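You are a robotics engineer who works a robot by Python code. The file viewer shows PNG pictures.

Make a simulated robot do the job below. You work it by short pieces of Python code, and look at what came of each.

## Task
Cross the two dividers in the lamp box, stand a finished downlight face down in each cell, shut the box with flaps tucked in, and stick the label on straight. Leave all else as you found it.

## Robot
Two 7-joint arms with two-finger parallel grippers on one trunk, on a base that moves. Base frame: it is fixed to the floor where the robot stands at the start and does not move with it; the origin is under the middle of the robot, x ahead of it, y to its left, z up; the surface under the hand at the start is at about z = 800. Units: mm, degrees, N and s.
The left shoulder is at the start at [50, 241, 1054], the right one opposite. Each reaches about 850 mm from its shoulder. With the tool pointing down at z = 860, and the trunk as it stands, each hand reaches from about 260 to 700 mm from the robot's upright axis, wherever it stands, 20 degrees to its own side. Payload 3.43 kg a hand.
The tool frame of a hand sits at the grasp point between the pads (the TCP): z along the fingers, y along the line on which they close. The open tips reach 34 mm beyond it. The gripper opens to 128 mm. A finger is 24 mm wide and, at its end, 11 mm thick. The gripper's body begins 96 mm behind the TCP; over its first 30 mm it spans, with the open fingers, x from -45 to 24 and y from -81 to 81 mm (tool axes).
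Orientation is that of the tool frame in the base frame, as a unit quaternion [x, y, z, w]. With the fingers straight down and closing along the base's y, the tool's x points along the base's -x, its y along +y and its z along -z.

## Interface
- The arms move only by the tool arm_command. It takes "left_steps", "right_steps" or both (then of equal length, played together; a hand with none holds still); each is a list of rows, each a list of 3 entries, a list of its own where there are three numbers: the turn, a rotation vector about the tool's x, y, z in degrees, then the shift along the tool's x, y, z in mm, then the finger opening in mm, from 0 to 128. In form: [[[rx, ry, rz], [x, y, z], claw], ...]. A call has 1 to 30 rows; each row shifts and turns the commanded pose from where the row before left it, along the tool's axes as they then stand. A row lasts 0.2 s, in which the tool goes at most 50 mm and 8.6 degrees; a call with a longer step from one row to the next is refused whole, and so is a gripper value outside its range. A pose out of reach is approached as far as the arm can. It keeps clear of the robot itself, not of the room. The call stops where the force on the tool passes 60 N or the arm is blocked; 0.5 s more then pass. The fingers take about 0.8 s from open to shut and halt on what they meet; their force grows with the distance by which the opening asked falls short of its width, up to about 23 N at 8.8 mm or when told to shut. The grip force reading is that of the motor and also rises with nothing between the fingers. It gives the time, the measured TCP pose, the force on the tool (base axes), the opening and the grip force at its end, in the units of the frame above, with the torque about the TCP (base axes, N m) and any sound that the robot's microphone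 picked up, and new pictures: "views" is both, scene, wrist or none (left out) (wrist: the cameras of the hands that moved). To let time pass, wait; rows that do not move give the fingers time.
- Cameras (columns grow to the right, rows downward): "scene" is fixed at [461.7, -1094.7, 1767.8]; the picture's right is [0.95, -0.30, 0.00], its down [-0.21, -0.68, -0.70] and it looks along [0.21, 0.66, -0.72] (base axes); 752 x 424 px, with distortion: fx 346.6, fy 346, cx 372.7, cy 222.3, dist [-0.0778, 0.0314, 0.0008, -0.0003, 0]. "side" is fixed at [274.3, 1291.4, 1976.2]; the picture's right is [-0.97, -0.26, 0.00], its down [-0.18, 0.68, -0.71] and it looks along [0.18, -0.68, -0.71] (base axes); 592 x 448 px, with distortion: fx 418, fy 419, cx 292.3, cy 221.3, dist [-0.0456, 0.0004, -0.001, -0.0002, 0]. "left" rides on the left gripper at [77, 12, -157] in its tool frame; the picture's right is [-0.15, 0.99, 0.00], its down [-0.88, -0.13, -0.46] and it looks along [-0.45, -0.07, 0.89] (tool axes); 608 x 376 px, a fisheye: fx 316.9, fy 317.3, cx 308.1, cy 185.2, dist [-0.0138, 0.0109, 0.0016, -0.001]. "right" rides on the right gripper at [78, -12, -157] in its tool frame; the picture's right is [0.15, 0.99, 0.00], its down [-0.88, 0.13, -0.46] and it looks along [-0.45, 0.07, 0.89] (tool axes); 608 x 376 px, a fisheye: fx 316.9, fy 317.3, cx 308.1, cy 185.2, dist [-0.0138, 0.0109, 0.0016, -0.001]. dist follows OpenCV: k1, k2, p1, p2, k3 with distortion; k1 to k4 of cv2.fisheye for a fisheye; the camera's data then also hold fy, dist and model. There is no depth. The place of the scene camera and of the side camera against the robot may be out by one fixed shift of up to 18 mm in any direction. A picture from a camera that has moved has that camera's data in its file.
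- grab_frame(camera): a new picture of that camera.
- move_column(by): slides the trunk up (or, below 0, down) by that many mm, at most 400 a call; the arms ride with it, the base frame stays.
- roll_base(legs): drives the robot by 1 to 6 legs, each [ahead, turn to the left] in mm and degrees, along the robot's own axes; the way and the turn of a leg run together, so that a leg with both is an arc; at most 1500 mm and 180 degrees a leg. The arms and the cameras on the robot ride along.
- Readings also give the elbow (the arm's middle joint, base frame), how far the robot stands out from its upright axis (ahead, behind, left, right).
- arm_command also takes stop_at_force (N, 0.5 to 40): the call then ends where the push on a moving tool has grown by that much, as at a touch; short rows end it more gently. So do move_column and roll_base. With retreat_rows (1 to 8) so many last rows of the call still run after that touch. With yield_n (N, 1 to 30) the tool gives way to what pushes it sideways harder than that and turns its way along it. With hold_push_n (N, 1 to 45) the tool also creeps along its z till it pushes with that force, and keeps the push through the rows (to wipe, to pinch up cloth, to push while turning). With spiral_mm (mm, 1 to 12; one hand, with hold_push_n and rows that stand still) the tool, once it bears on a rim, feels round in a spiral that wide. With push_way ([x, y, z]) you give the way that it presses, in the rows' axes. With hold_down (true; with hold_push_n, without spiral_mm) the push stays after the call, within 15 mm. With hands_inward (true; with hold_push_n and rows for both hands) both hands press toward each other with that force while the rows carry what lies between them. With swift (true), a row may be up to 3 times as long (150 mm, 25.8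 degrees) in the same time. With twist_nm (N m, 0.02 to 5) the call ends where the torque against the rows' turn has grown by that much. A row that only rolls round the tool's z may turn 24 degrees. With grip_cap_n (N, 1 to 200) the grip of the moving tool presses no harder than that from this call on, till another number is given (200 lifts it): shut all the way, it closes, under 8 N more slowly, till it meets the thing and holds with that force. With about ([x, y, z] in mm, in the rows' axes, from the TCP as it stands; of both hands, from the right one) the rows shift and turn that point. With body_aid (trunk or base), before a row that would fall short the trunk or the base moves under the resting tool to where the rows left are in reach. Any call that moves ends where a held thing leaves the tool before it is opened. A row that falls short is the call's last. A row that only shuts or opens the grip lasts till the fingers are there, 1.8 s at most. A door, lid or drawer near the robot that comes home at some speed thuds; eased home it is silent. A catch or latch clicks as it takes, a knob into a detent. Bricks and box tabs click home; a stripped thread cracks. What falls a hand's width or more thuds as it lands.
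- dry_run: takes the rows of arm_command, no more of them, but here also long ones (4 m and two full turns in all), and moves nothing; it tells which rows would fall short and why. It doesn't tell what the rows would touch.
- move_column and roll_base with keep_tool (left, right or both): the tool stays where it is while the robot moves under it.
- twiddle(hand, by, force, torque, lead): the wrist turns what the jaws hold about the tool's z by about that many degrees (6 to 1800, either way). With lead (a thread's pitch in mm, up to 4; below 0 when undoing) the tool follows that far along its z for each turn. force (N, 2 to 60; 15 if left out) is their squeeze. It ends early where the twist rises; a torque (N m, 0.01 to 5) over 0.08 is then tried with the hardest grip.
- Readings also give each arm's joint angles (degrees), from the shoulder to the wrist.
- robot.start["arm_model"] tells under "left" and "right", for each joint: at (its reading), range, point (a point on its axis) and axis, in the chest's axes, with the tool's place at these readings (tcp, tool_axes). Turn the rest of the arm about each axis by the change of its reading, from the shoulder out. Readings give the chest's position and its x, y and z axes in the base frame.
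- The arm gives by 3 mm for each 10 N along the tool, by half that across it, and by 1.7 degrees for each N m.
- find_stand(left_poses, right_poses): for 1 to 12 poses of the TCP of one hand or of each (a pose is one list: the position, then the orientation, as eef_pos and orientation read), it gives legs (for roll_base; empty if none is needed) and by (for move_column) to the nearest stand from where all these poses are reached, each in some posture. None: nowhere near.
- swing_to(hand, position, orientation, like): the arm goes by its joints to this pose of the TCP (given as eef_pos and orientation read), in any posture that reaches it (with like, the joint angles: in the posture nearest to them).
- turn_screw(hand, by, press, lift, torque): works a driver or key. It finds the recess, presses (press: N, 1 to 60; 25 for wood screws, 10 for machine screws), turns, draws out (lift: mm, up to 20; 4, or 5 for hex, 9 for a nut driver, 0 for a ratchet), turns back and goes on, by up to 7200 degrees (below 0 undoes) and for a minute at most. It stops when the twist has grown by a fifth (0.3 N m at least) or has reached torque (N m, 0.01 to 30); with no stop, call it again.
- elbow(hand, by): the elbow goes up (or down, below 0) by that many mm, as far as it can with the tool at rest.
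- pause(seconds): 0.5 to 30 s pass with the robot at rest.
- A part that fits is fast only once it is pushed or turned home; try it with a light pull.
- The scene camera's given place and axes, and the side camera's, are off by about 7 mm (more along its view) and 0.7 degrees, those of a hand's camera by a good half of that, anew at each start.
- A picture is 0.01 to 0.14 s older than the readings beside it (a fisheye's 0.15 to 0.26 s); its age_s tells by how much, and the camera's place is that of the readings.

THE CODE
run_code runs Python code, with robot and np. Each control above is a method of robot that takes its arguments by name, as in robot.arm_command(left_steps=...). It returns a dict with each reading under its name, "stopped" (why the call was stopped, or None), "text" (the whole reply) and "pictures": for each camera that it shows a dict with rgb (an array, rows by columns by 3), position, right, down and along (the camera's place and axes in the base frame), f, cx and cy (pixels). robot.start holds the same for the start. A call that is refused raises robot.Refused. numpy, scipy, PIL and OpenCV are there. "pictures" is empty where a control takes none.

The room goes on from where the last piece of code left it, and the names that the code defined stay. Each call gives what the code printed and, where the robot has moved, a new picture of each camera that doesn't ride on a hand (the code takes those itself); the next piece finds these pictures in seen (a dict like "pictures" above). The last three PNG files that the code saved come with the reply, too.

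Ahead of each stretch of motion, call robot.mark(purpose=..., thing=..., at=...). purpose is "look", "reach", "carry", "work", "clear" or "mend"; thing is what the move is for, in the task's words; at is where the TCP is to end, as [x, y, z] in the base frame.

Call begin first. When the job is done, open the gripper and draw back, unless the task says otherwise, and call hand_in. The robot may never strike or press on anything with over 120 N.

Request:
begin()

```text
The code runs in /workdir/runs/start0.
t: 0.0
left_eef_pos: [306.8, 317.1, 1021.3]
left_orientation: [0.0, 1.0, 0.0, -0.001]
left_force: [0.1, 0.6, -0.2]
left_moment: [-0.01, 0.0, -0.04]
left_width: 128.1
left_finger_force: 0.1
left_joint angles: [-0.6, 121.5, 28.2, 121.0, -49.3, 93.8, -139.3]
left_elbow: [73.2, 499.9, 1227.3]
right_eef_pos: [440.1, 4.4, 956.6]
right_orientation: [0.0, 1.0, 0.0, 0.0]
right_force: [0.4, 0.2, 0.2]
right_moment: [0.02, 0.02, 0.03]
right_width: 127.9
right_finger_force: 0.1
right_joint angles: [108.3, 10.1, -88.1, 83.3, -72.6, 97.0, -105.4]
right_elbow: [340.1, -275.7, 1151.4]
trunk travel left (down, up): [-225.0, 176.0]
robot x, y, heading: [-2.1, 1.2, -0.2]
stands out: [485.0, 280.0, 575.0, 332.0]
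chest position: [-0.1, 0.3, 1053.7]
chest axes: [[1.0, 0.0, 0.0], [0.0, 1.0, 0.0], [0.0, 0.0, 1.0]]
at 0 s; pictures: scene, side
```

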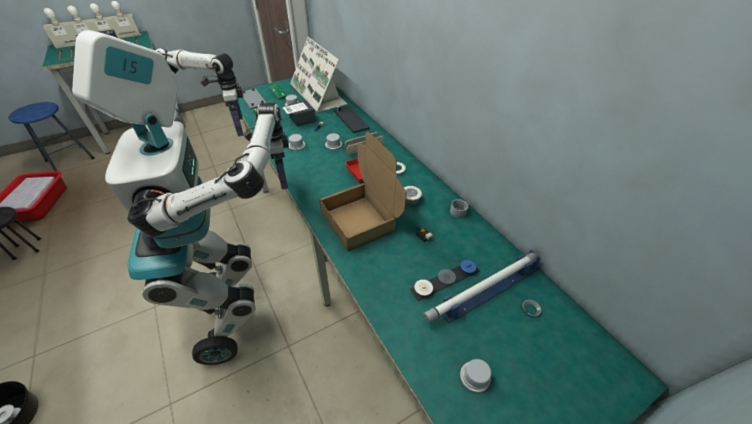

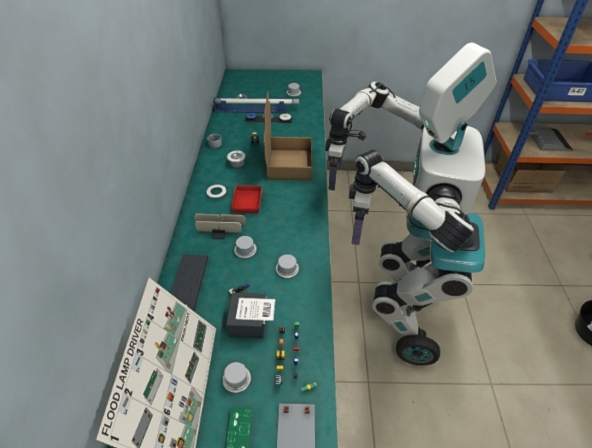

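```python
import cv2, json
from PIL import Image
print(robot.start.keys())
print(robot.start['arm_model'])
P={}
for c in ['scene','side','left','right']:
    r=robot.grab_frame(camera=c)
    p=r['pictures'][c]
    P[c]=p
    print(c,{k:v for k,v in p.items() if k!='rgb'})
def save(img,name,s=1,box=None):
    if box is not None:
        img=img[box[1]:box[3],box[0]:box[2]]
    if s!=1: img=cv2.resize(img,None,fx=s,fy=s,interpolation=cv2.INTER_CUBIC)
    Image.fromarray(img).save(name)
save(P['scene']['rgb'],'a.png',4,(230,30,560,290))
save(P['side']['rgb'],'b.png',4,(170,60,370,400))
save(np.vstack([P['left']['rgb'],P['right']['rgb']]),'c.png',2)
```

```text
dict_keys(['stopped', 'text', 't', 'left_eef_pos', 'left_orientation', 'left_force', 'left_moment', 'left_width', 'left_finger_force', 'left_joint angles', 'left_elbow', 'right_eef_pos', 'right_orientation', 'right_force', 'right_moment', 'right_width', 'right_finger_force', 'right_joint angles', 'right_elbow', 'trunk travel left (down, up)', 'robot x, y, heading', 'stands out', 'chest position', 'chest axes', 'pictures', 'arm_model'])
{'left': {'at': [-0.63, 121.54, 28.18, 121.05, -49.25, 93.81, -139.28], 'range': [[-66.0, 170.0], [-23.0, 147.0], [-147.0, 147.0], [2.0, 144.0], [-164.0, 164.0], [-115.0, 115.0], [-172.0, 172.0]], 'point': [[50.0, 176.8, 0.0], [50.0, 241.2, 0.0], [50.5, 320.4, 48.6], [69.5, 500.4, 170.0], [151.3, 450.0, 189.4], [305.5, 317.1, 203.0], [305.5, 317.1, 148.0]], 'axis': [[0.0, -1.0, 0.0], [0.9999, 0.0, -0.0111], [-0.0058, -0.8523, -0.523], [0.4638, 0.4611, -0.7565], [-0.756, 0.6512, -0.0667], [0.6527, 0.7577, -0.0009], [0.0005, 0.0008, 1.0]], 'slides': [False, False, False, False, False, False, False], 'tcp': [305.4, 317.0, -33.0], 'tool_axes': [[-1.0, 0.0004, 0.0005], [0.0004, 1.0, -0.0008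], [-0.0005, -0.0008, -1.0]]}, 'right': {'at': [108.26, 10.07, -88.13, 83.29, -72.63, 96.95, -105.41], 'range': [[-66.0, 170.0], [-23.0, 147.0], [-147.0, 147.0], [2.0, 144.0], [-164.0, 164.0], [-115.0, 115.0], [-172.0, 172.0]], 'point': [[50.0, -176.7, 0.0], [50.0, -241.1, 0.0], [137.0, -257.4, 28.7], [343.0, -275.7, 97.3], [386.5, -189.6, 114.9], [440.4, 5.6, 139.6], [440.4, 5.6, 84.6]], 'axis': [[0.0, -1.0, 0.0], [0.3133, 0.0, -0.9497], [0.935, -0.1748, 0.3084], [-0.3185, -0.0322, 0.9474], [0.2639, 0.9569, 0.1212], [-0.964, 0.2658, 0.0], [0.0, 0.0002, -1.0]], 'slides': [False, False, False, False, False, False, False], 'tcp': [440.4, 5.7, -96.4], 'tool_axes': [[-1.0, 0.0002, 0.0], [0.0002, 1.0, 0.0002], [0.0, 0.0002, -1.0]]}}
scene {'position': array([  461.7, -1094.7,  1767.8]), 'right': array([ 0.9544, -0.2986,  0.    ]), 'down': array([-0.2142, -0.6848, -0.6965]), 'along': array([ 0.208 ,  0.6648, -0.7175]), 'f': 346.6, 'cx': 372.7, 'cy': 222.3, 'fy': 346.0, 'dist': array([-0.0778,  0.0314,  0.0008, -0.0003,  0.    ]), 'model': 'radial', 'age_s': 0.094}
side {'position': array([ 274.3, 1291.4, 1976.2]), 'right': array([-0.9656, -0.26  ,  0.    ]), 'down': array([-0.1837,  0.6822, -0.7077]), 'along': array([ 0.184 , -0.6834, -0.7065]), 'f': 418.0, 'cx': 292.3, 'cy': 221.3, 'fy': 419.0, 'dist': array([-0.0456,  0.0004, -0.001 , -0.0002,  0.    ]), 'model': 'radial', 'age_s': 0.08}
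left {'position': array([ 228.4,  329.8, 1177.2]), 'right': array([ 0.1458,  0.9893, -0.0016]), 'down': array([ 0.8814, -0.1292,  0.4543]), 'along': array([ 0.4493, -0.0677, -0.8909]), 'f': 316.9, 'cx': 308.1, 'cy': 185.2, 'fy': 317.3, 'dist': array([-0.0138,  0.0109,  0.0016, -0.001 ]), 'model': 'fisheye', 'age_s': 0.228}
right {'position': array([ 361.8,   -4.8, 1115.3]), 'right': array([-0.1464,  0.9893, -0.0012]), 'down': array([0.8812, 0.131 , 0.4543]), 'along': array([ 0.4495,  0.0655, -0.8909]), 'f': 316.9, 'cx': 308.1, 'cy': 185.2, 'fy': 317.3, 'dist': array([-0.0138,  0.0109,  0.0016, -0.001 ]), 'model': 'fisheye', 'age_s': 0.225}
at 0 s; pictures: a.png, b.png, c.png
```

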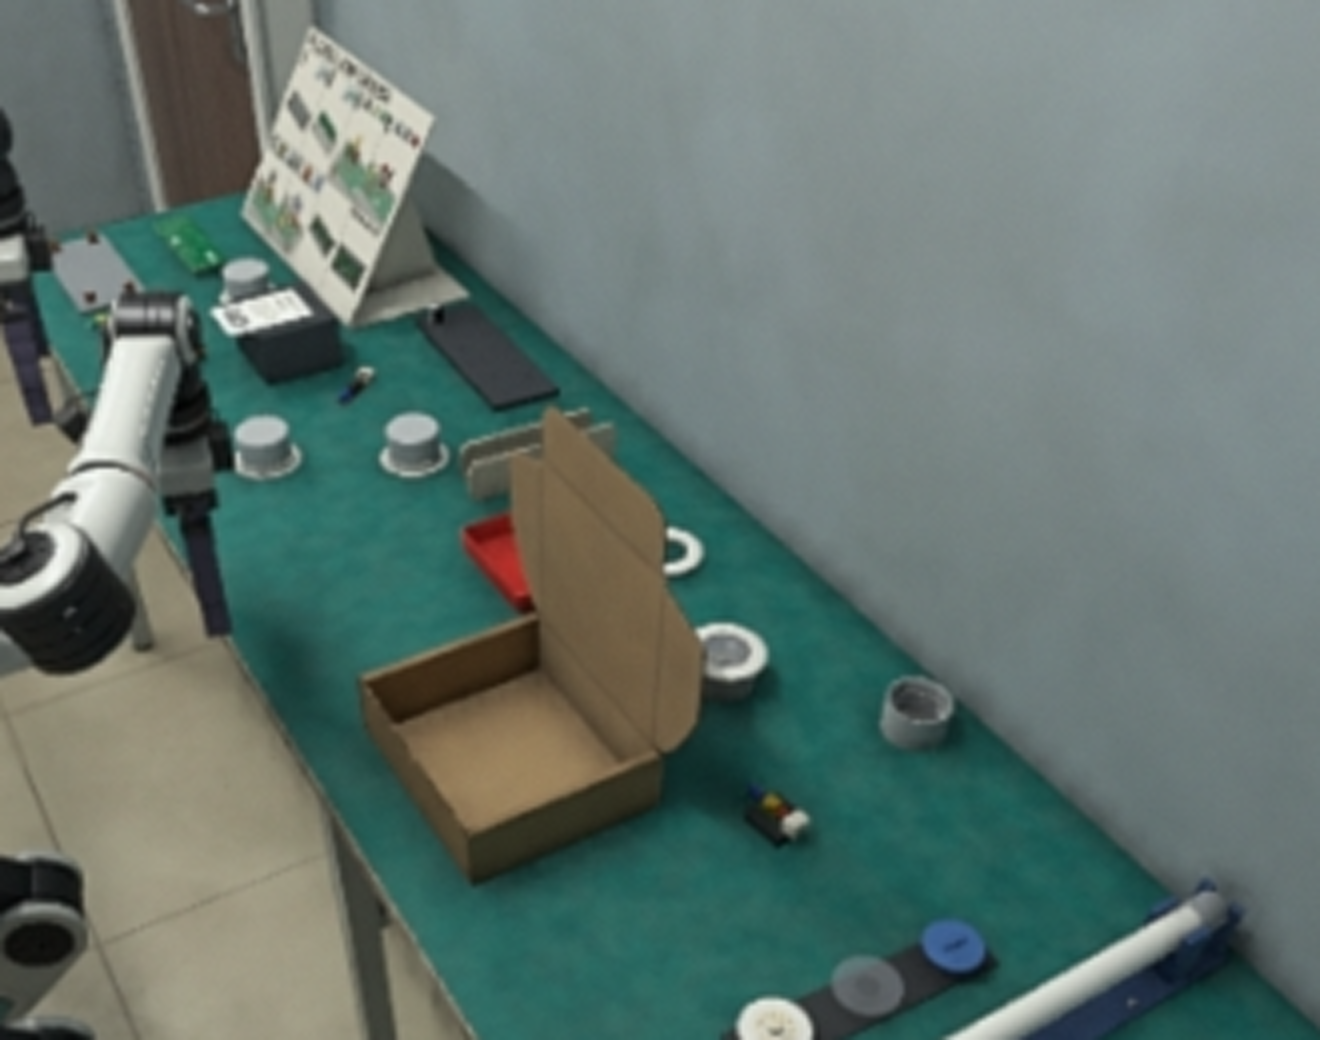

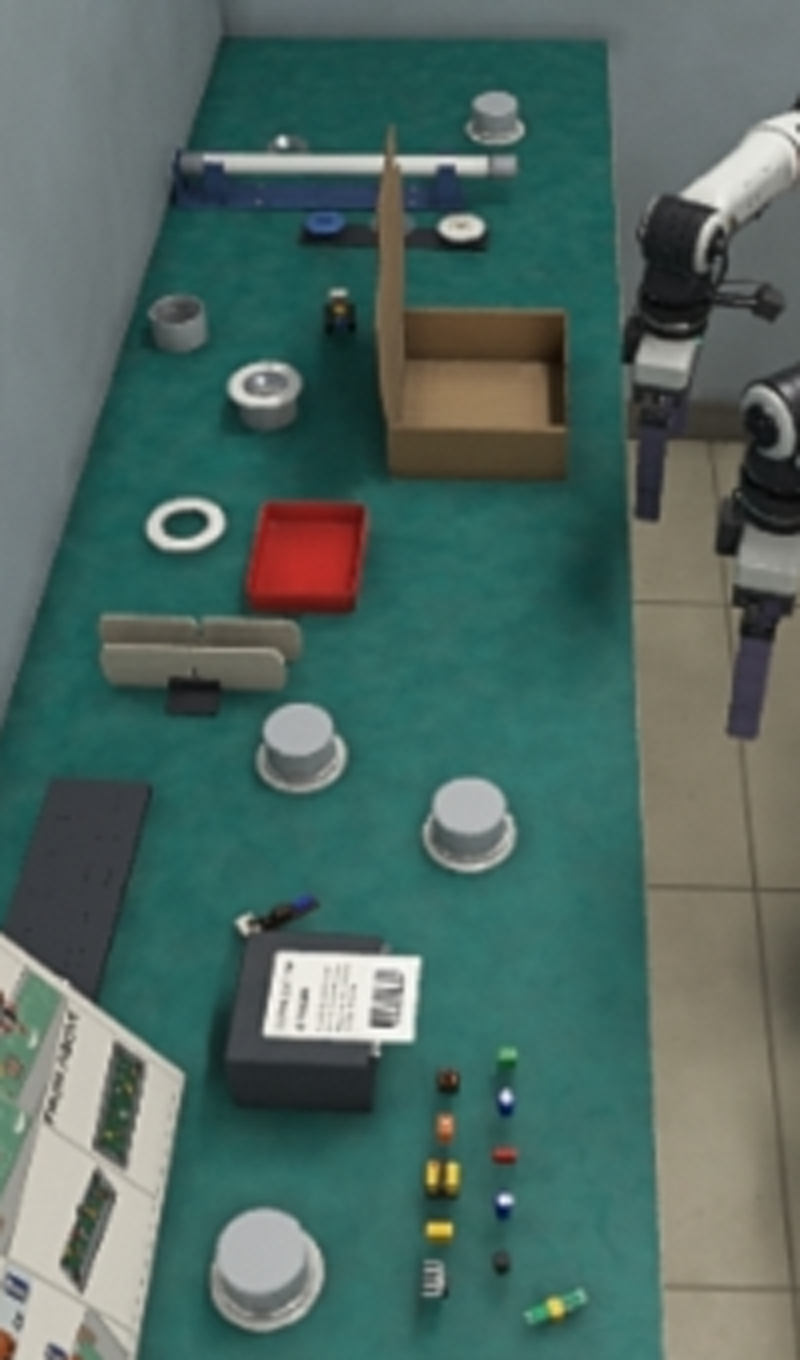

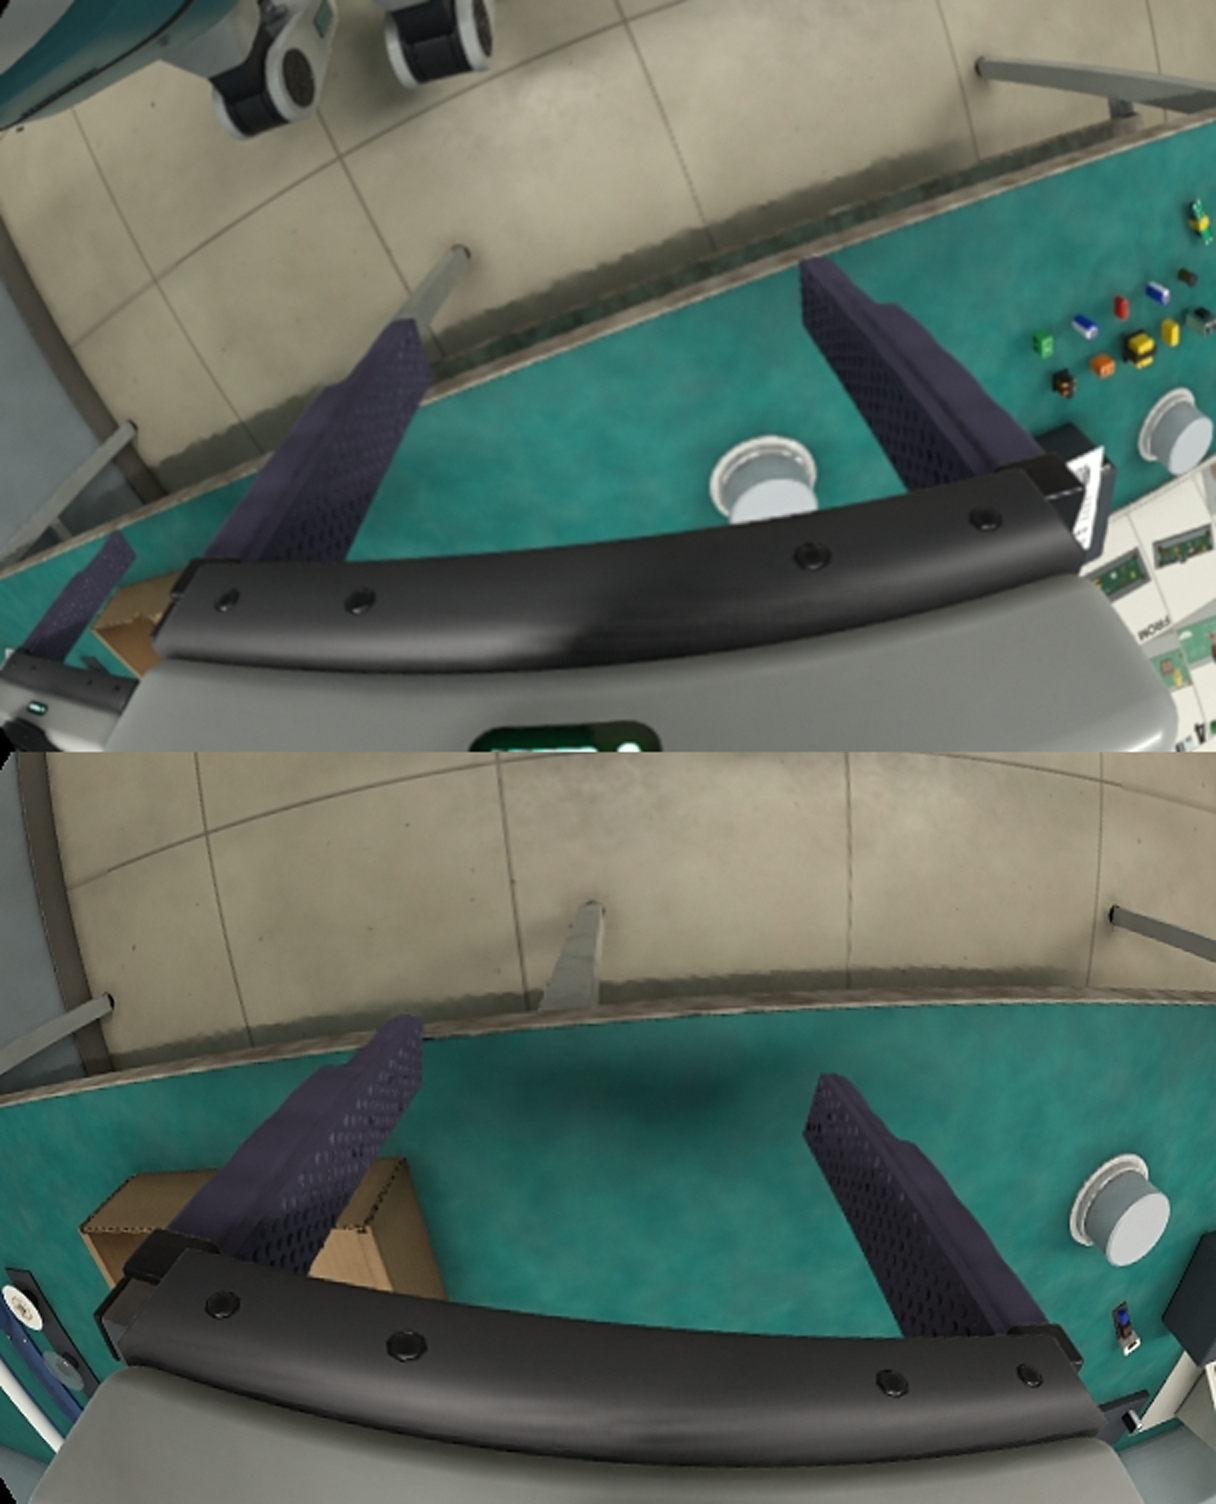

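```python
from scipy.spatial.transform import Rotation as Rot
def camR(p): 
    R=np.array([p['right'],p['down'],p['along']],float)
    U,S,Vt=np.linalg.svd(R); return U@Vt
def K_(p): return np.array([[p['f'],0,p['cx']],[0,p.get('fy',p['f']),p['cy']],[0,0,1.]])
def ray(p,uv):
    uv=np.array(uv,float).reshape(-1,1,2)
    if p['model']=='fisheye':
        n=cv2.fisheye.undistortPoints(uv,K_(p),np.array(p['dist'],float).reshape(4,1))
    else:
        n=cv2.undistortPointsIter(uv,K_(p),np.array(p['dist'],float),None,None,(3,50,1e-9))
    n=n.reshape(-1,2)
    d=np.c_[n,np.ones(len(n))]@camR(p)
    return d/np.linalg.norm(d,axis=1,keepdims=True)
def proj(p,X):
    X=np.array(X,float).reshape(-1,3)
    c=(X-np.array(p['position']))@camR(p).T
    if p['model']=='fisheye':
        r=np.hypot(c[:,0],c[:,1]); th=np.arctan2(r,c[:,2]); k=p['dist']
        td=th*(1+k[0]*th**2+k[1]*th**4+k[2]*th**6+k[3]*th**8)
        s=td/np.maximum(r,1e-9)
        return np.c_[p['f']*c[:,0]*s+p['cx'],p['fy']*c[:,1]*s+p['cy']]
    uv,_=cv2.projectPoints(c,np.zeros(3),np.zeros(3),K_(p),np.array(p['dist'],float))
    return uv.reshape(-1,2)
def onz(p,uv,z):
    d=ray(p,uv); o=np.array(p['position']); t=(z-o[2])/d[:,2]
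    return o+d*t[:,None]
def tri(obs):
    A=np.zeros((3,3));b=np.zeros(3)
    for p,uv in obs:
        d=ray(p,uv)[0];M=np.eye(3)-np.outer(d,d);A+=M;b+=M@np.array(p['position'])
    X=np.linalg.solve(A,b)
    return X,[np.round(proj(p,X)[0]-uv,1) for p,uv in obs]
def zoom(p,box,s,name=None,grid=10,pts=None,gain=1.0):
    img=p['rgb'] if isinstance(p,dict) else p
    x0,y0,x1,y1=box
    im=cv2.resize(np.ascontiguousarray(img[y0:y1,x0:x1]),None,fx=s,fy=s,interpolation=cv2.INTER_CUBIC)
    if gain!=1: im=np.clip(im.astype(float)*gain,0,255).astype(np.uint8)
    if grid:
        for x in range((x0//grid+1)*grid,x1,grid):
            X=int((x-x0+.5)*s); cv2.line(im,(X,0),(X,8),(255,255,0),1); cv2.putText(im,str(x),(X-12,20),0,0.38,(255,255,0),1)
        for y in range((y0//grid+1)*grid,y1,grid):
            Y=int((y-y0+.5)*s); cv2.line(im,(0,Y),(8,Y),(255,255,0),1); cv2.putText(im,str(y),(10,Y+4),0,0.38,(255,255,0),1)
    if pts is not None:
        for u,v in pts:
            cv2.drawMarker(im,(int(round((u-x0+.5)*s-.5)),int(round((v-y0+.5)*s-.5))),(255,0,255),cv2.MARKER_CROSS,7,1)
    if name: Image.fromarray(im).save(name)
    return im
def avg(c,n=8):
    ps=[robot.grab_frame(camera=c)['pictures'][c] for i in range(n)]
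    p=dict(ps[-1]); p['rgb']=np.mean([q['rgb'] for q in ps],0).round().astype(np.uint8); return p
np.set_printoptions(precision=1,suppress=True,linewidth=150)
S0=avg('scene');D0=avg('side');L0=avg('left',4);R0=avg('right',4)
zoom(S0,(310,120,430,260),9,'a.png')
zoom(D0,(200,80,330,200),10,'b.png')
zoom(D0,(185,195,310,345),9,'c.png')
```

```text
at 0 s; pictures: a.png, b.png, c.png
```

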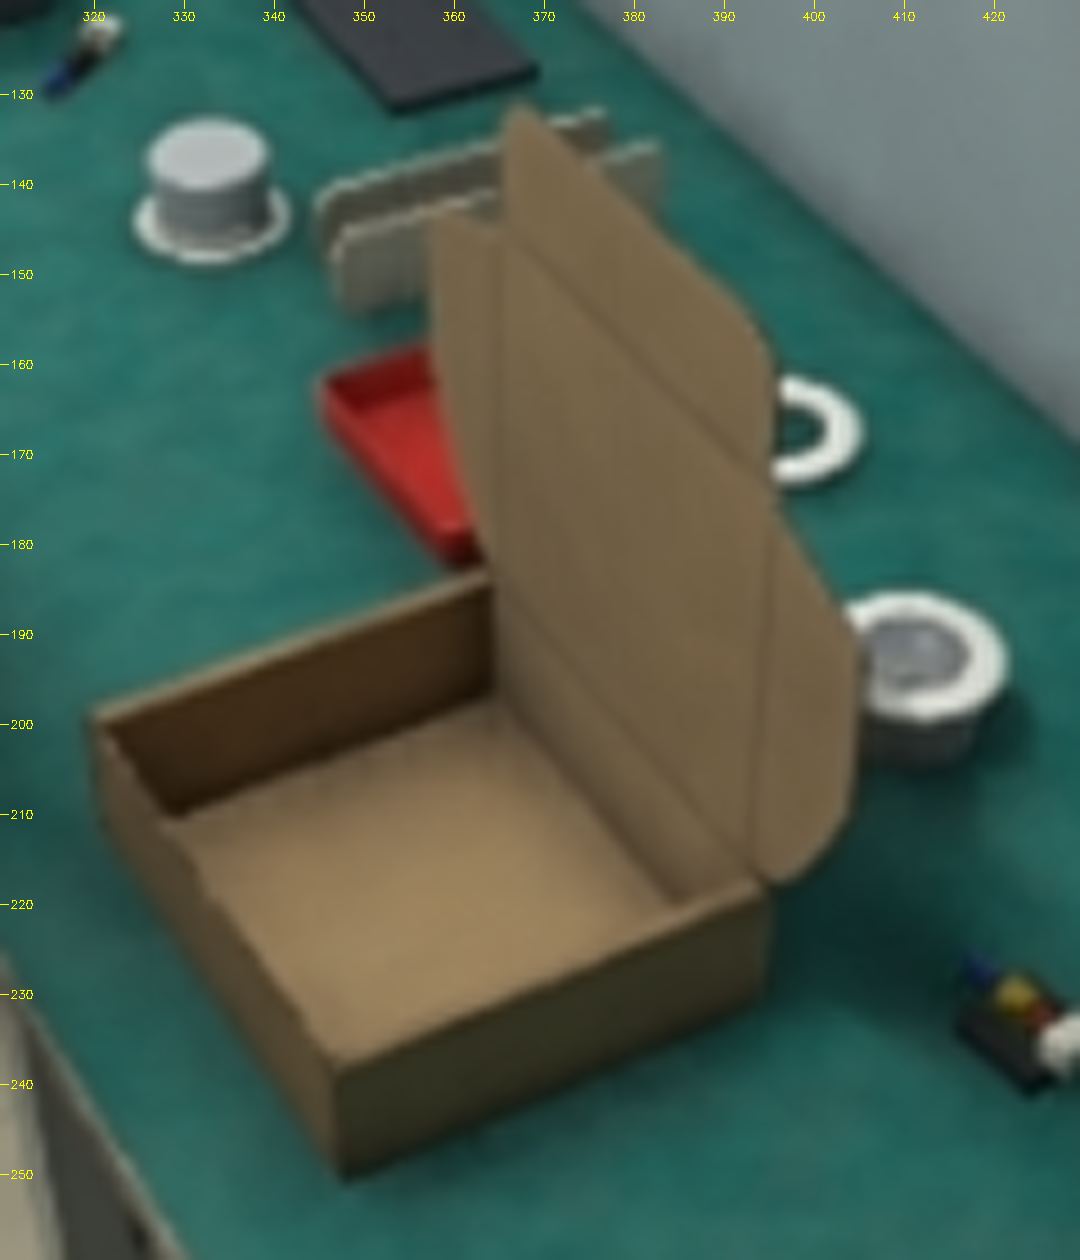

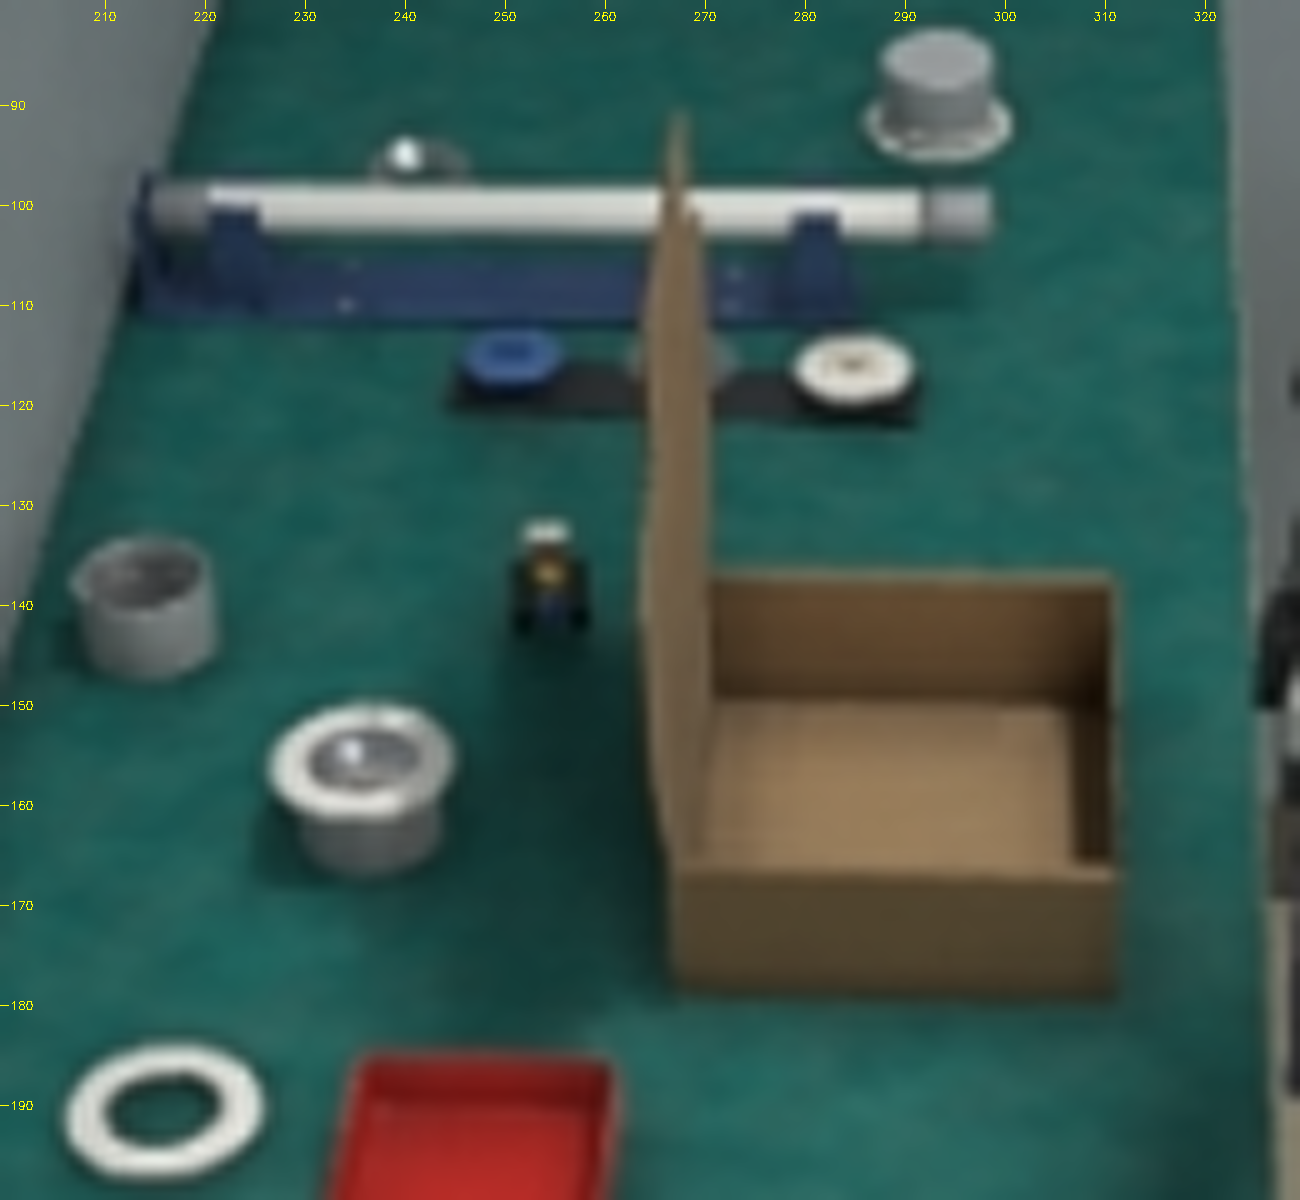

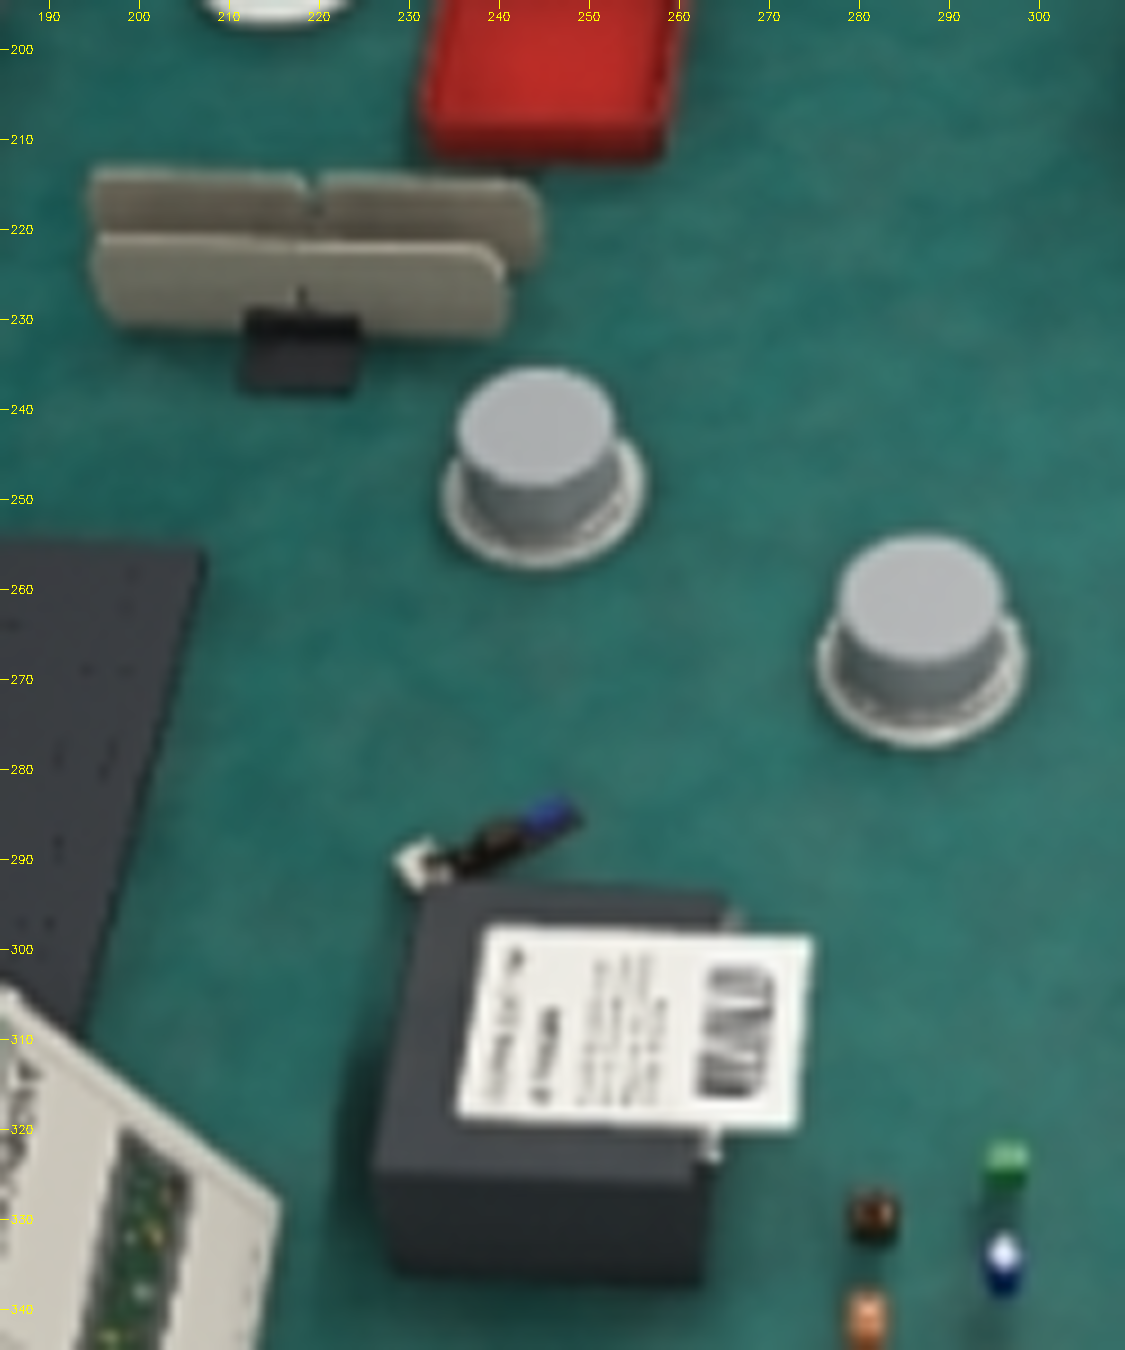

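```python
pts={
'box front-left top (y+)':((319.7,199.3),(311.3,167.0)),
'box front-right top':((347.5,238.0),(311.2,137.0)),
'box back-right top':((394.8,217.5),(270,136.7)),
'box back-left top':((364.5,183.0),(266.7,166.3)),
'lampA top':((332.7,136.6),(244.2,241.8)),
'lampB top':((295.6,137.8),(286.9,260.8)),
'lamp up':((411.0,192.3),(235.8,155.4)),
'lampD top':((477.5,371),(293.3,85.4)),
'lampC top':((291.4,98),(235.5,372.5)),
'div2 near top':((346,140.5),(239,222)),
'div1 near top':((347.5,145.5),(243,215)),
'div2 far top':((376.5,132),(195.5,221)),
'div1 far top':((382.5,135.5),(195,213.5)),
}
for k,(a,b) in pts.items():
    print(k,*tri([(S0,a),(D0,b)]))
print(onz(S0,[(348,250.5),(394.5,230.5)],800),onz(D0,[(311,179.3),(266.8,178.7)],800))
zoom(S0,(235,70,385,160),9,'a.png')
zoom(S0,(400,180,560,400),6,'b.png')
zoom(R0,(20,180,240,300),6,'c.png')
```

```text
box front-left top (y+) [563.5 -99.5 884.9] [array([ 0.4, -0.2]), array([0.4, 0.1])]
box front-right top [ 615.7 -320.9  883.9] [array([ 0.5, -0.2]), array([0.4, 0.1])]
box back-right top [ 802.6 -275.1  882.8] [array([ 0.2, -0.1]), array([0.2, 0.1])]
box back-left top [751.2 -56.8 883.8] [array([-0.2,  0.1]), array([-0.2, -0.1])]
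lampA top [709.4 356.3 859.5] [array([-0.7,  0.3]), array([-0.9, -0.4])]
lampB top [536.2 402.2 859.7] [array([-0.6,  0.2]), array([-0.9, -0.2])]
lamp up [ 923.  -133.8  854.1] [array([-0.1,  0.1]), array([-0.1, -0.1])]
lampD top [ 837.2 -848.5  849.1] [array([ 2.6, -1.4]), array([1.3, 0.6])]
lampC top [570.1 828.8 861. ] [array([-1.2,  0.5]), array([-2.4, -0.8])]
div2 near top [756.7 279.6 874.4] [array([-0.8,  0.4]), array([-1. , -0.5])]
div1 near top [754.5 239.4 873. ] [array([-0.6,  0.3]), array([-0.8, -0.3])]
div2 far top [918.2 313.6 870.8] [array([-0.7,  0.5]), array([-1. , -0.5])]
div1 far top [936.8 276.2 870.1] [array([-0.6,  0.4]), array([-0.8, -0.5])]
[[ 614.8 -307.   800. ]
 [ 808.4 -264.4  800. ]] [[ 568.9 -121.5  800. ]
 [ 759.2  -74.6  800. ]]
at 0 s; pictures: a.png, b.png, c.png
```

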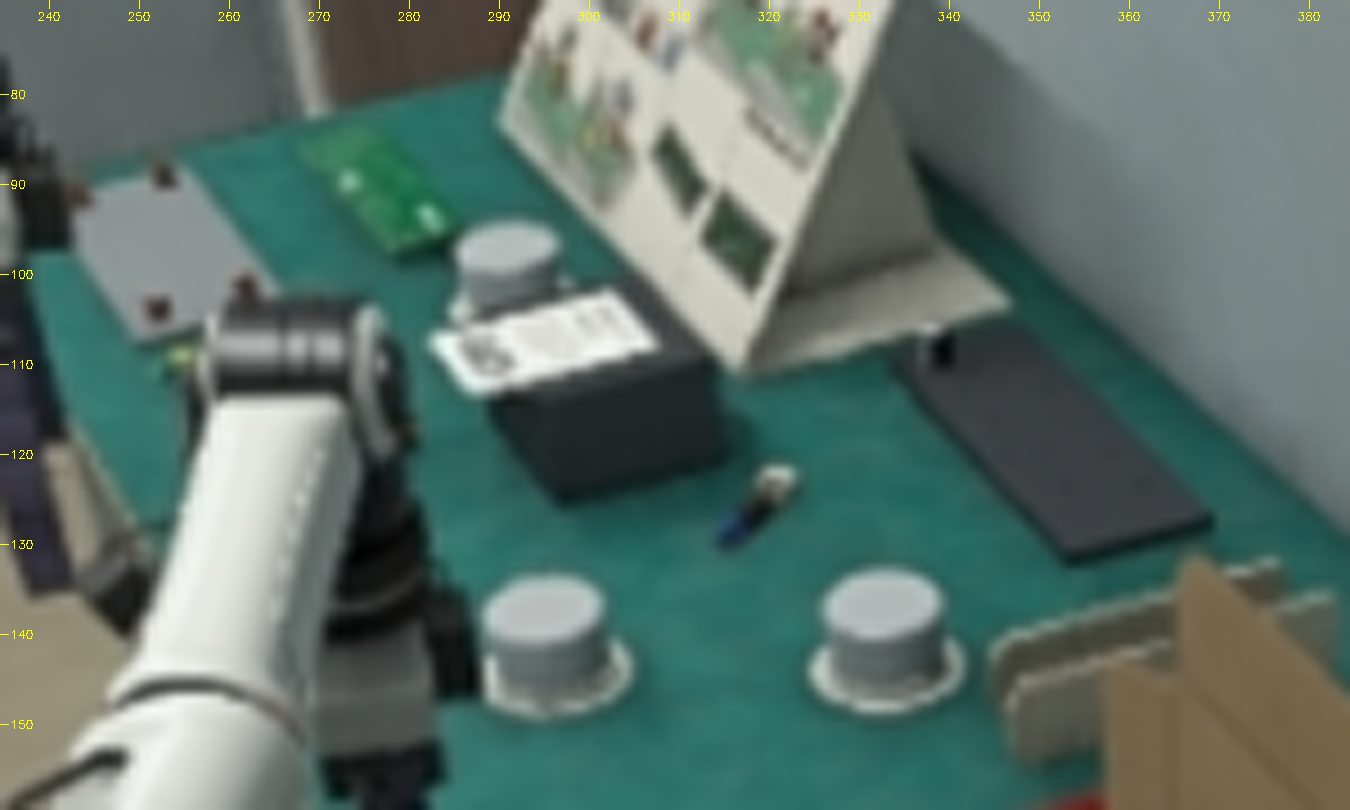

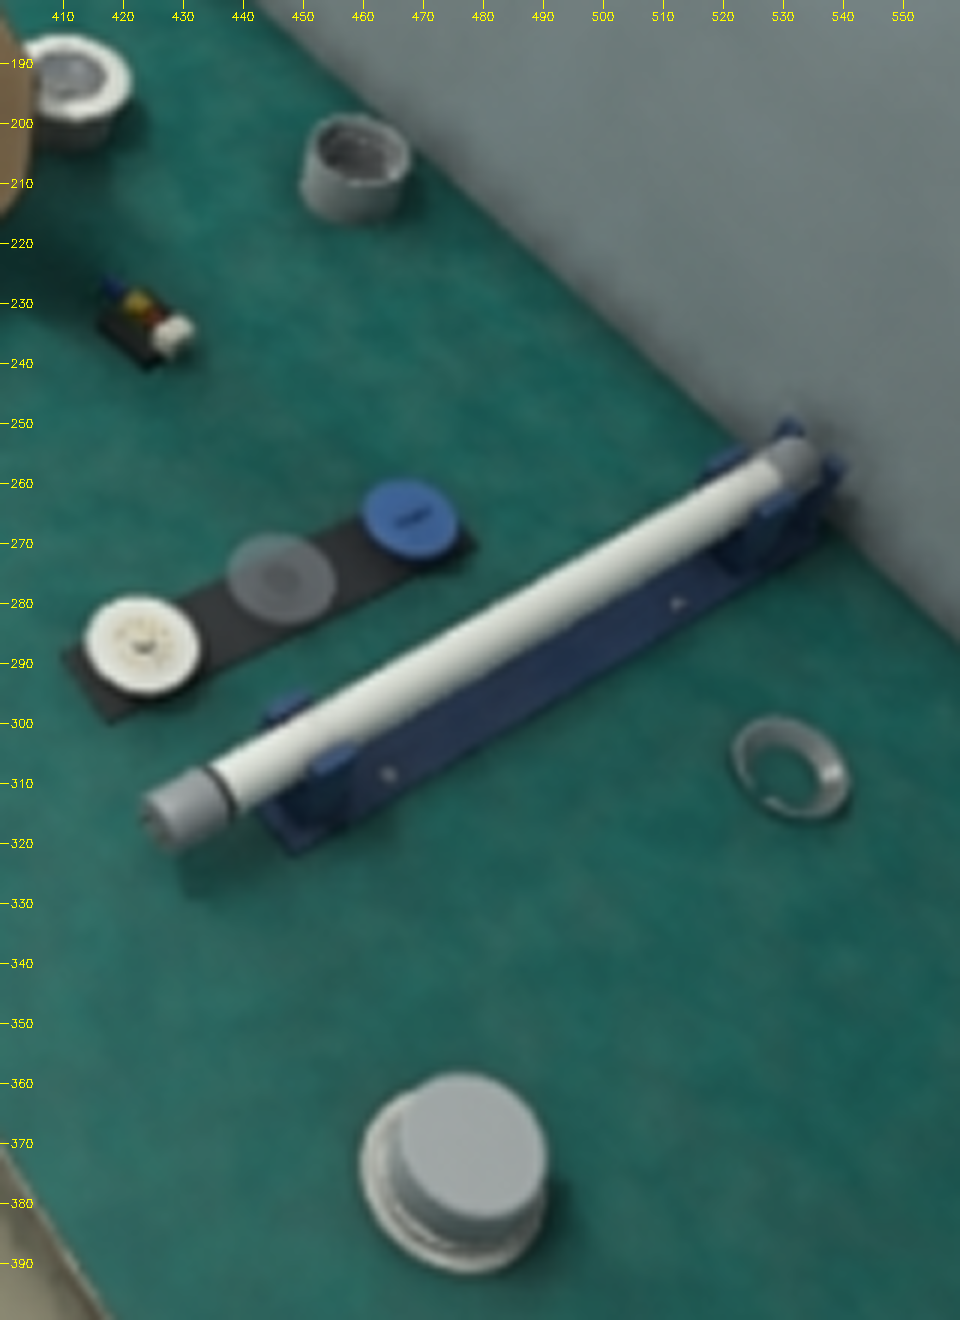

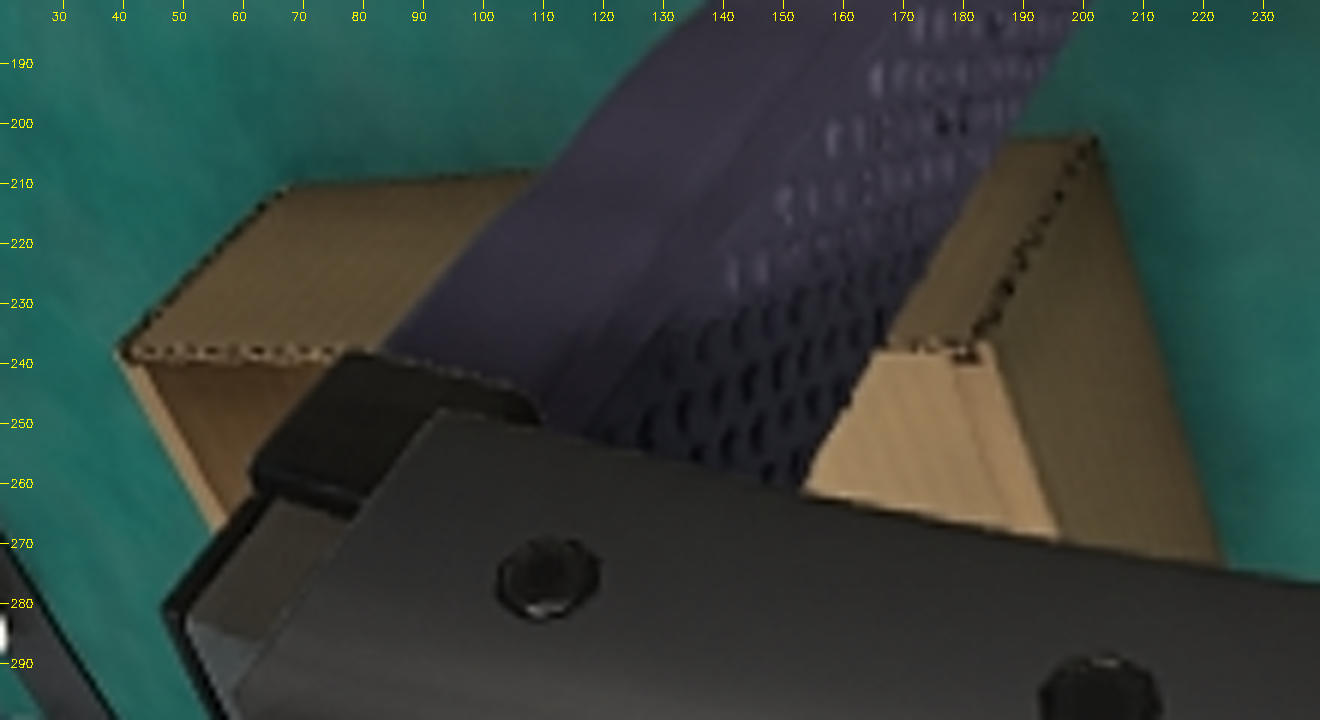

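```python
zoom(S0,(90,100,350,380),4,'a.png',grid=20)
zoom(D0,(310,70,500,380),4,'b.png',grid=20)
print('edge side',onz(D0,[(322,72),(326,170),(331,290),(337,440)],815))
print('edge scene',onz(S0,[(238,98),(310,226),(328,258),(432,422)],815))
print('edge R',onz(R0,[(3,176),(150,150),(300,130),(450,124),(600,124)],800))
print('edge L',onz(L0,[(3,286),(215,200),(400,134),(600,58)],800))
print('leg',tri([(R0,(297,78)),(L0,(230,125)),(S0,(327,304))]))
print('leg2',tri([(R0,(557,80)),(L0,(490,33))]))
print('box FL',tri([(R0,(184,236.5)),(S0,(319.7,199.3))]), onz(R0,[(202,202),(67,210.5)],800))
```

```text
edge side [[  737.7 -1134.    815. ]
 [  515.2  -184.8   815. ]
 [  364.9   451.1   815. ]
 [  254.8   915.5   815. ]]
edge scene [[ 272.1 1039.2  815. ]
 [ 504.6 -159.5  815. ]
 [ 537.2 -331.3  815. ]
 [ 671.6 -919.6  815. ]]
edge R [[ 577.9 -480.2  800. ]
 [ 502.6 -169.5  800. ]
 [ 458.7    0.7  800. ]
 [ 423.3  161.7  800. ]
 [ 362.5  416.9  800. ]]
edge L [[ 612.9 -614.2  800. ]
 [ 422.7  167.5  800. ]
 [ 363.   428.2  800. ]
 [ 261.8  792.7  800. ]]
leg (array([516.2, -20.5,  13.6]), [array([0.4, 0.8]), array([0.1, 1. ]), array([-1. ,  0.7])])
leg2 (array([ 258.1, 1040.1,   29.5]), [array([-0.1, -1. ]), array([0.4, 1. ])])
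box FL (array([558.7, -98.3, 880.1]), [array([1. , 4.1]), array([-0.7,  0.8])]) [[ 561.9 -104.   800. ]
 [ 615.4 -330.5  800. ]]
at 0 s; pictures: a.png, b.png
```

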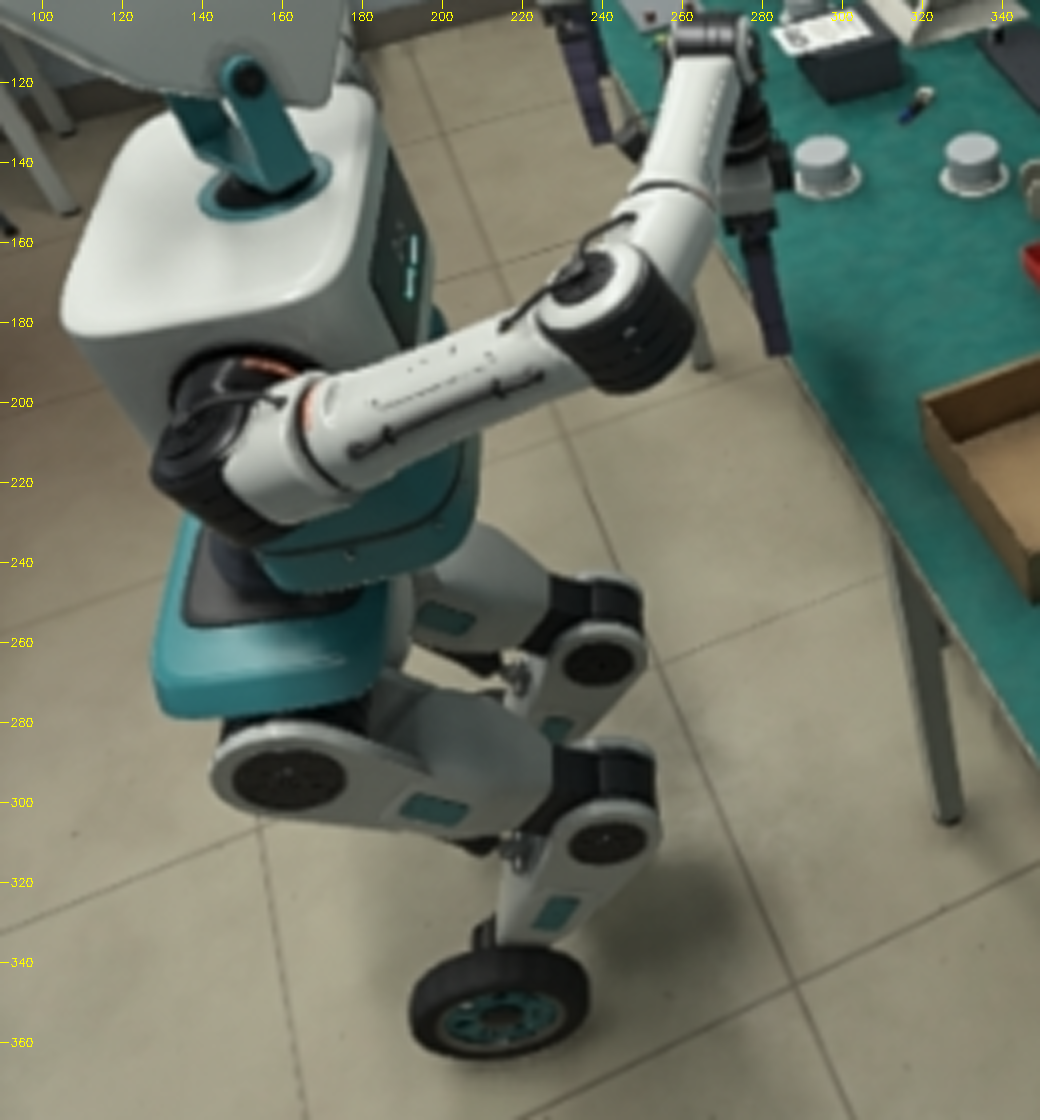

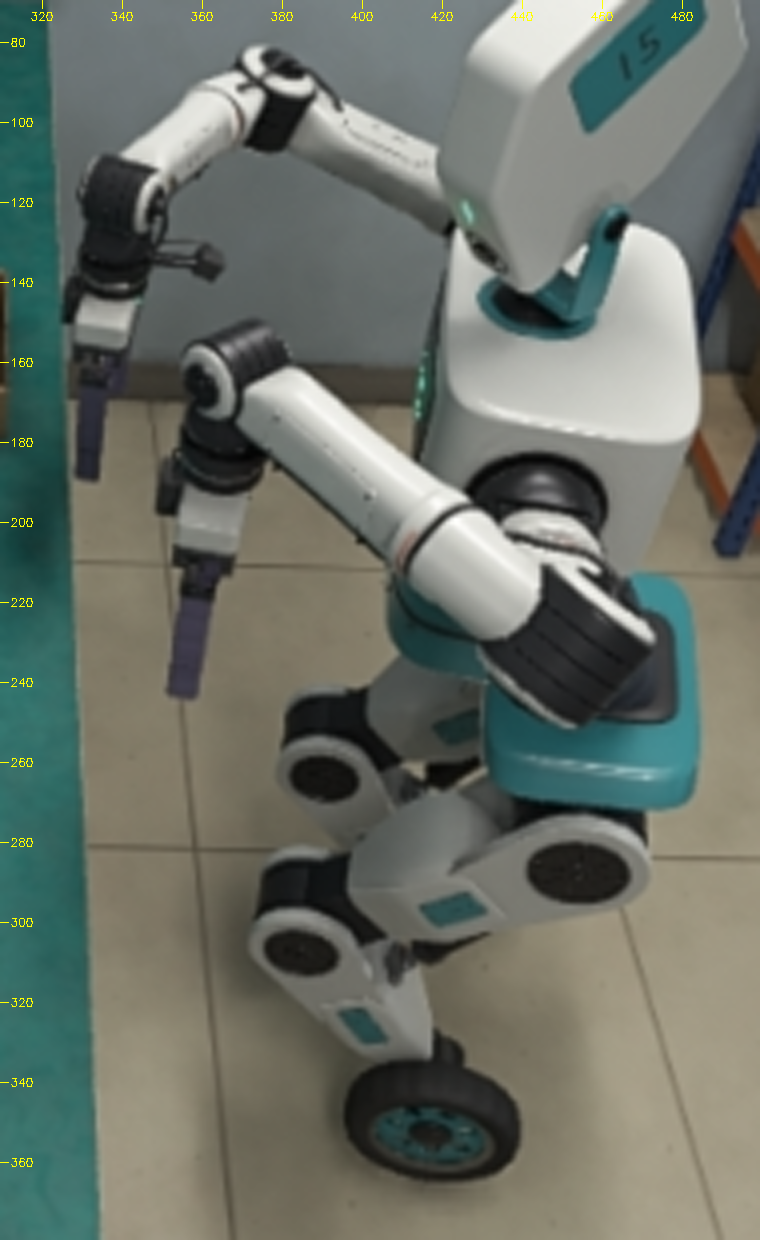

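```python
def ony(p,uv,y):
    d=ray(p,uv); o=np.array(p['position']); t=(y-o[1])/d[:,1]; return o+d*t[:,None]
print('wheel hubs',onz(S0,[(214.5,353.5)],110),onz(D0,[(417,353)],110))
print('knee R hub, front',ony(S0,[(241,310),(254.5,305)],-185))
print('knee L hub, front',ony(D0,[(385,307),(372.5,305)],185))
print('belly',tri([(S0,(209,215)),(D0,(407,222))]))
print('chest',tri([(S0,(192,165)),(D0,(415,165))]))
AM=robot.start['arm_model']
def fk(h,q):
    m=AM[h]; T=np.eye(4); pts=[]
    for i in range(7):
        a=np.array(m['axis'][i]);a/=np.linalg.norm(a);p=np.array(m['point'][i])
        pts.append((T@np.r_[p,1])[:3])
        R=Rot.from_rotvec(a*np.radians(q[i]-m['at'][i])).as_matrix()
        M=np.eye(4);M[:3,:3]=R;M[:3,3]=p-R@p;T=T@M
    E=np.eye(4);E[:3,:3]=np.array(m['tool_axes']).T;E[:3,3]=m['tcp']
    return T@E,np.array(pts)
for h in ['left','right']:
    T,pp=fk(h,AM[h]['at']); print(np.linalg.norm(pp[3]-pp[1]),np.linalg.norm(pp[5]-pp[3]))
    q=list(AM[h]['at']);q[3]=10;T,pp=fk(h,q);print(np.linalg.norm(pp[5]-pp[1]))
    q[3]=30;T,pp=fk(h,q);print(np.linalg.norm(pp[5]-pp[1]))
print(robot.start['text'])
```

```text
wheel hubs [[ -77.3 -190.8  110. ]] [[-56.7 199.  110. ]]
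knee R hub, front [[ 137.7 -185.   417.1]
 [ 200.  -185.   429.5]]
knee L hub, front [[147.4 185.  407.9]
 [202.2 185.  402.6]]
belly (array([130.9,  37.1, 800.7]), [array([ 1.8, -0.2]), array([ 1.7, -0.1])])
chest (array([ 155.6,   12.4, 1060.6]), [array([ 1.5, -0. ]), array([ 1.4, -0.2])])
310.5879746545252 300.6391358422918
611.0823548500289
599.491616726324
310.6661391268768 300.67547289394923
611.1955132812992
599.5921742458326
t: 0.0
left_eef_pos: [306.8, 317.1, 1021.3]
left_orientation: [0.0, 1.0, 0.0, -0.001]
left_force: [0.1, 0.6, -0.2]
left_moment: [-0.01, 0.0, -0.04]
left_width: 128.1
left_finger_force: 0.1
left_joint angles: [-0.6, 121.5, 28.2, 121.0, -49.3, 93.8, -139.3]
left_elbow: [73.2, 499.9, 1227.3]
right_eef_pos: [440.1, 4.4, 956.6]
right_orientation: [0.0, 1.0, 0.0, 0.0]
right_force: [0.4, 0.2, 0.2]
right_moment: [0.02, 0.02, 0.03]
right_width: 127.9
right_finger_force: 0.1
right_joint angles: [108.3, 10.1, -88.1, 83.3, -72.6, 97.0, -105.4]
right_elbow: [340.1, -275.7, 1151.4]
trunk travel left (down, up): [-225.0, 176.0]
robot x, y, heading: [-2.1, 1.2, -0.2]
stands out: [485.0, 280.0, 575.0, 332.0]
chest position: [-0.1, 0.3, 1053.7]
chest axes: [[1.0, 0.0, 0.0], [0.0, 1.0, 0.0], [0.0, 0.0, 1.0]]
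at 0 s; pictures: none, as the robot has not moved
```

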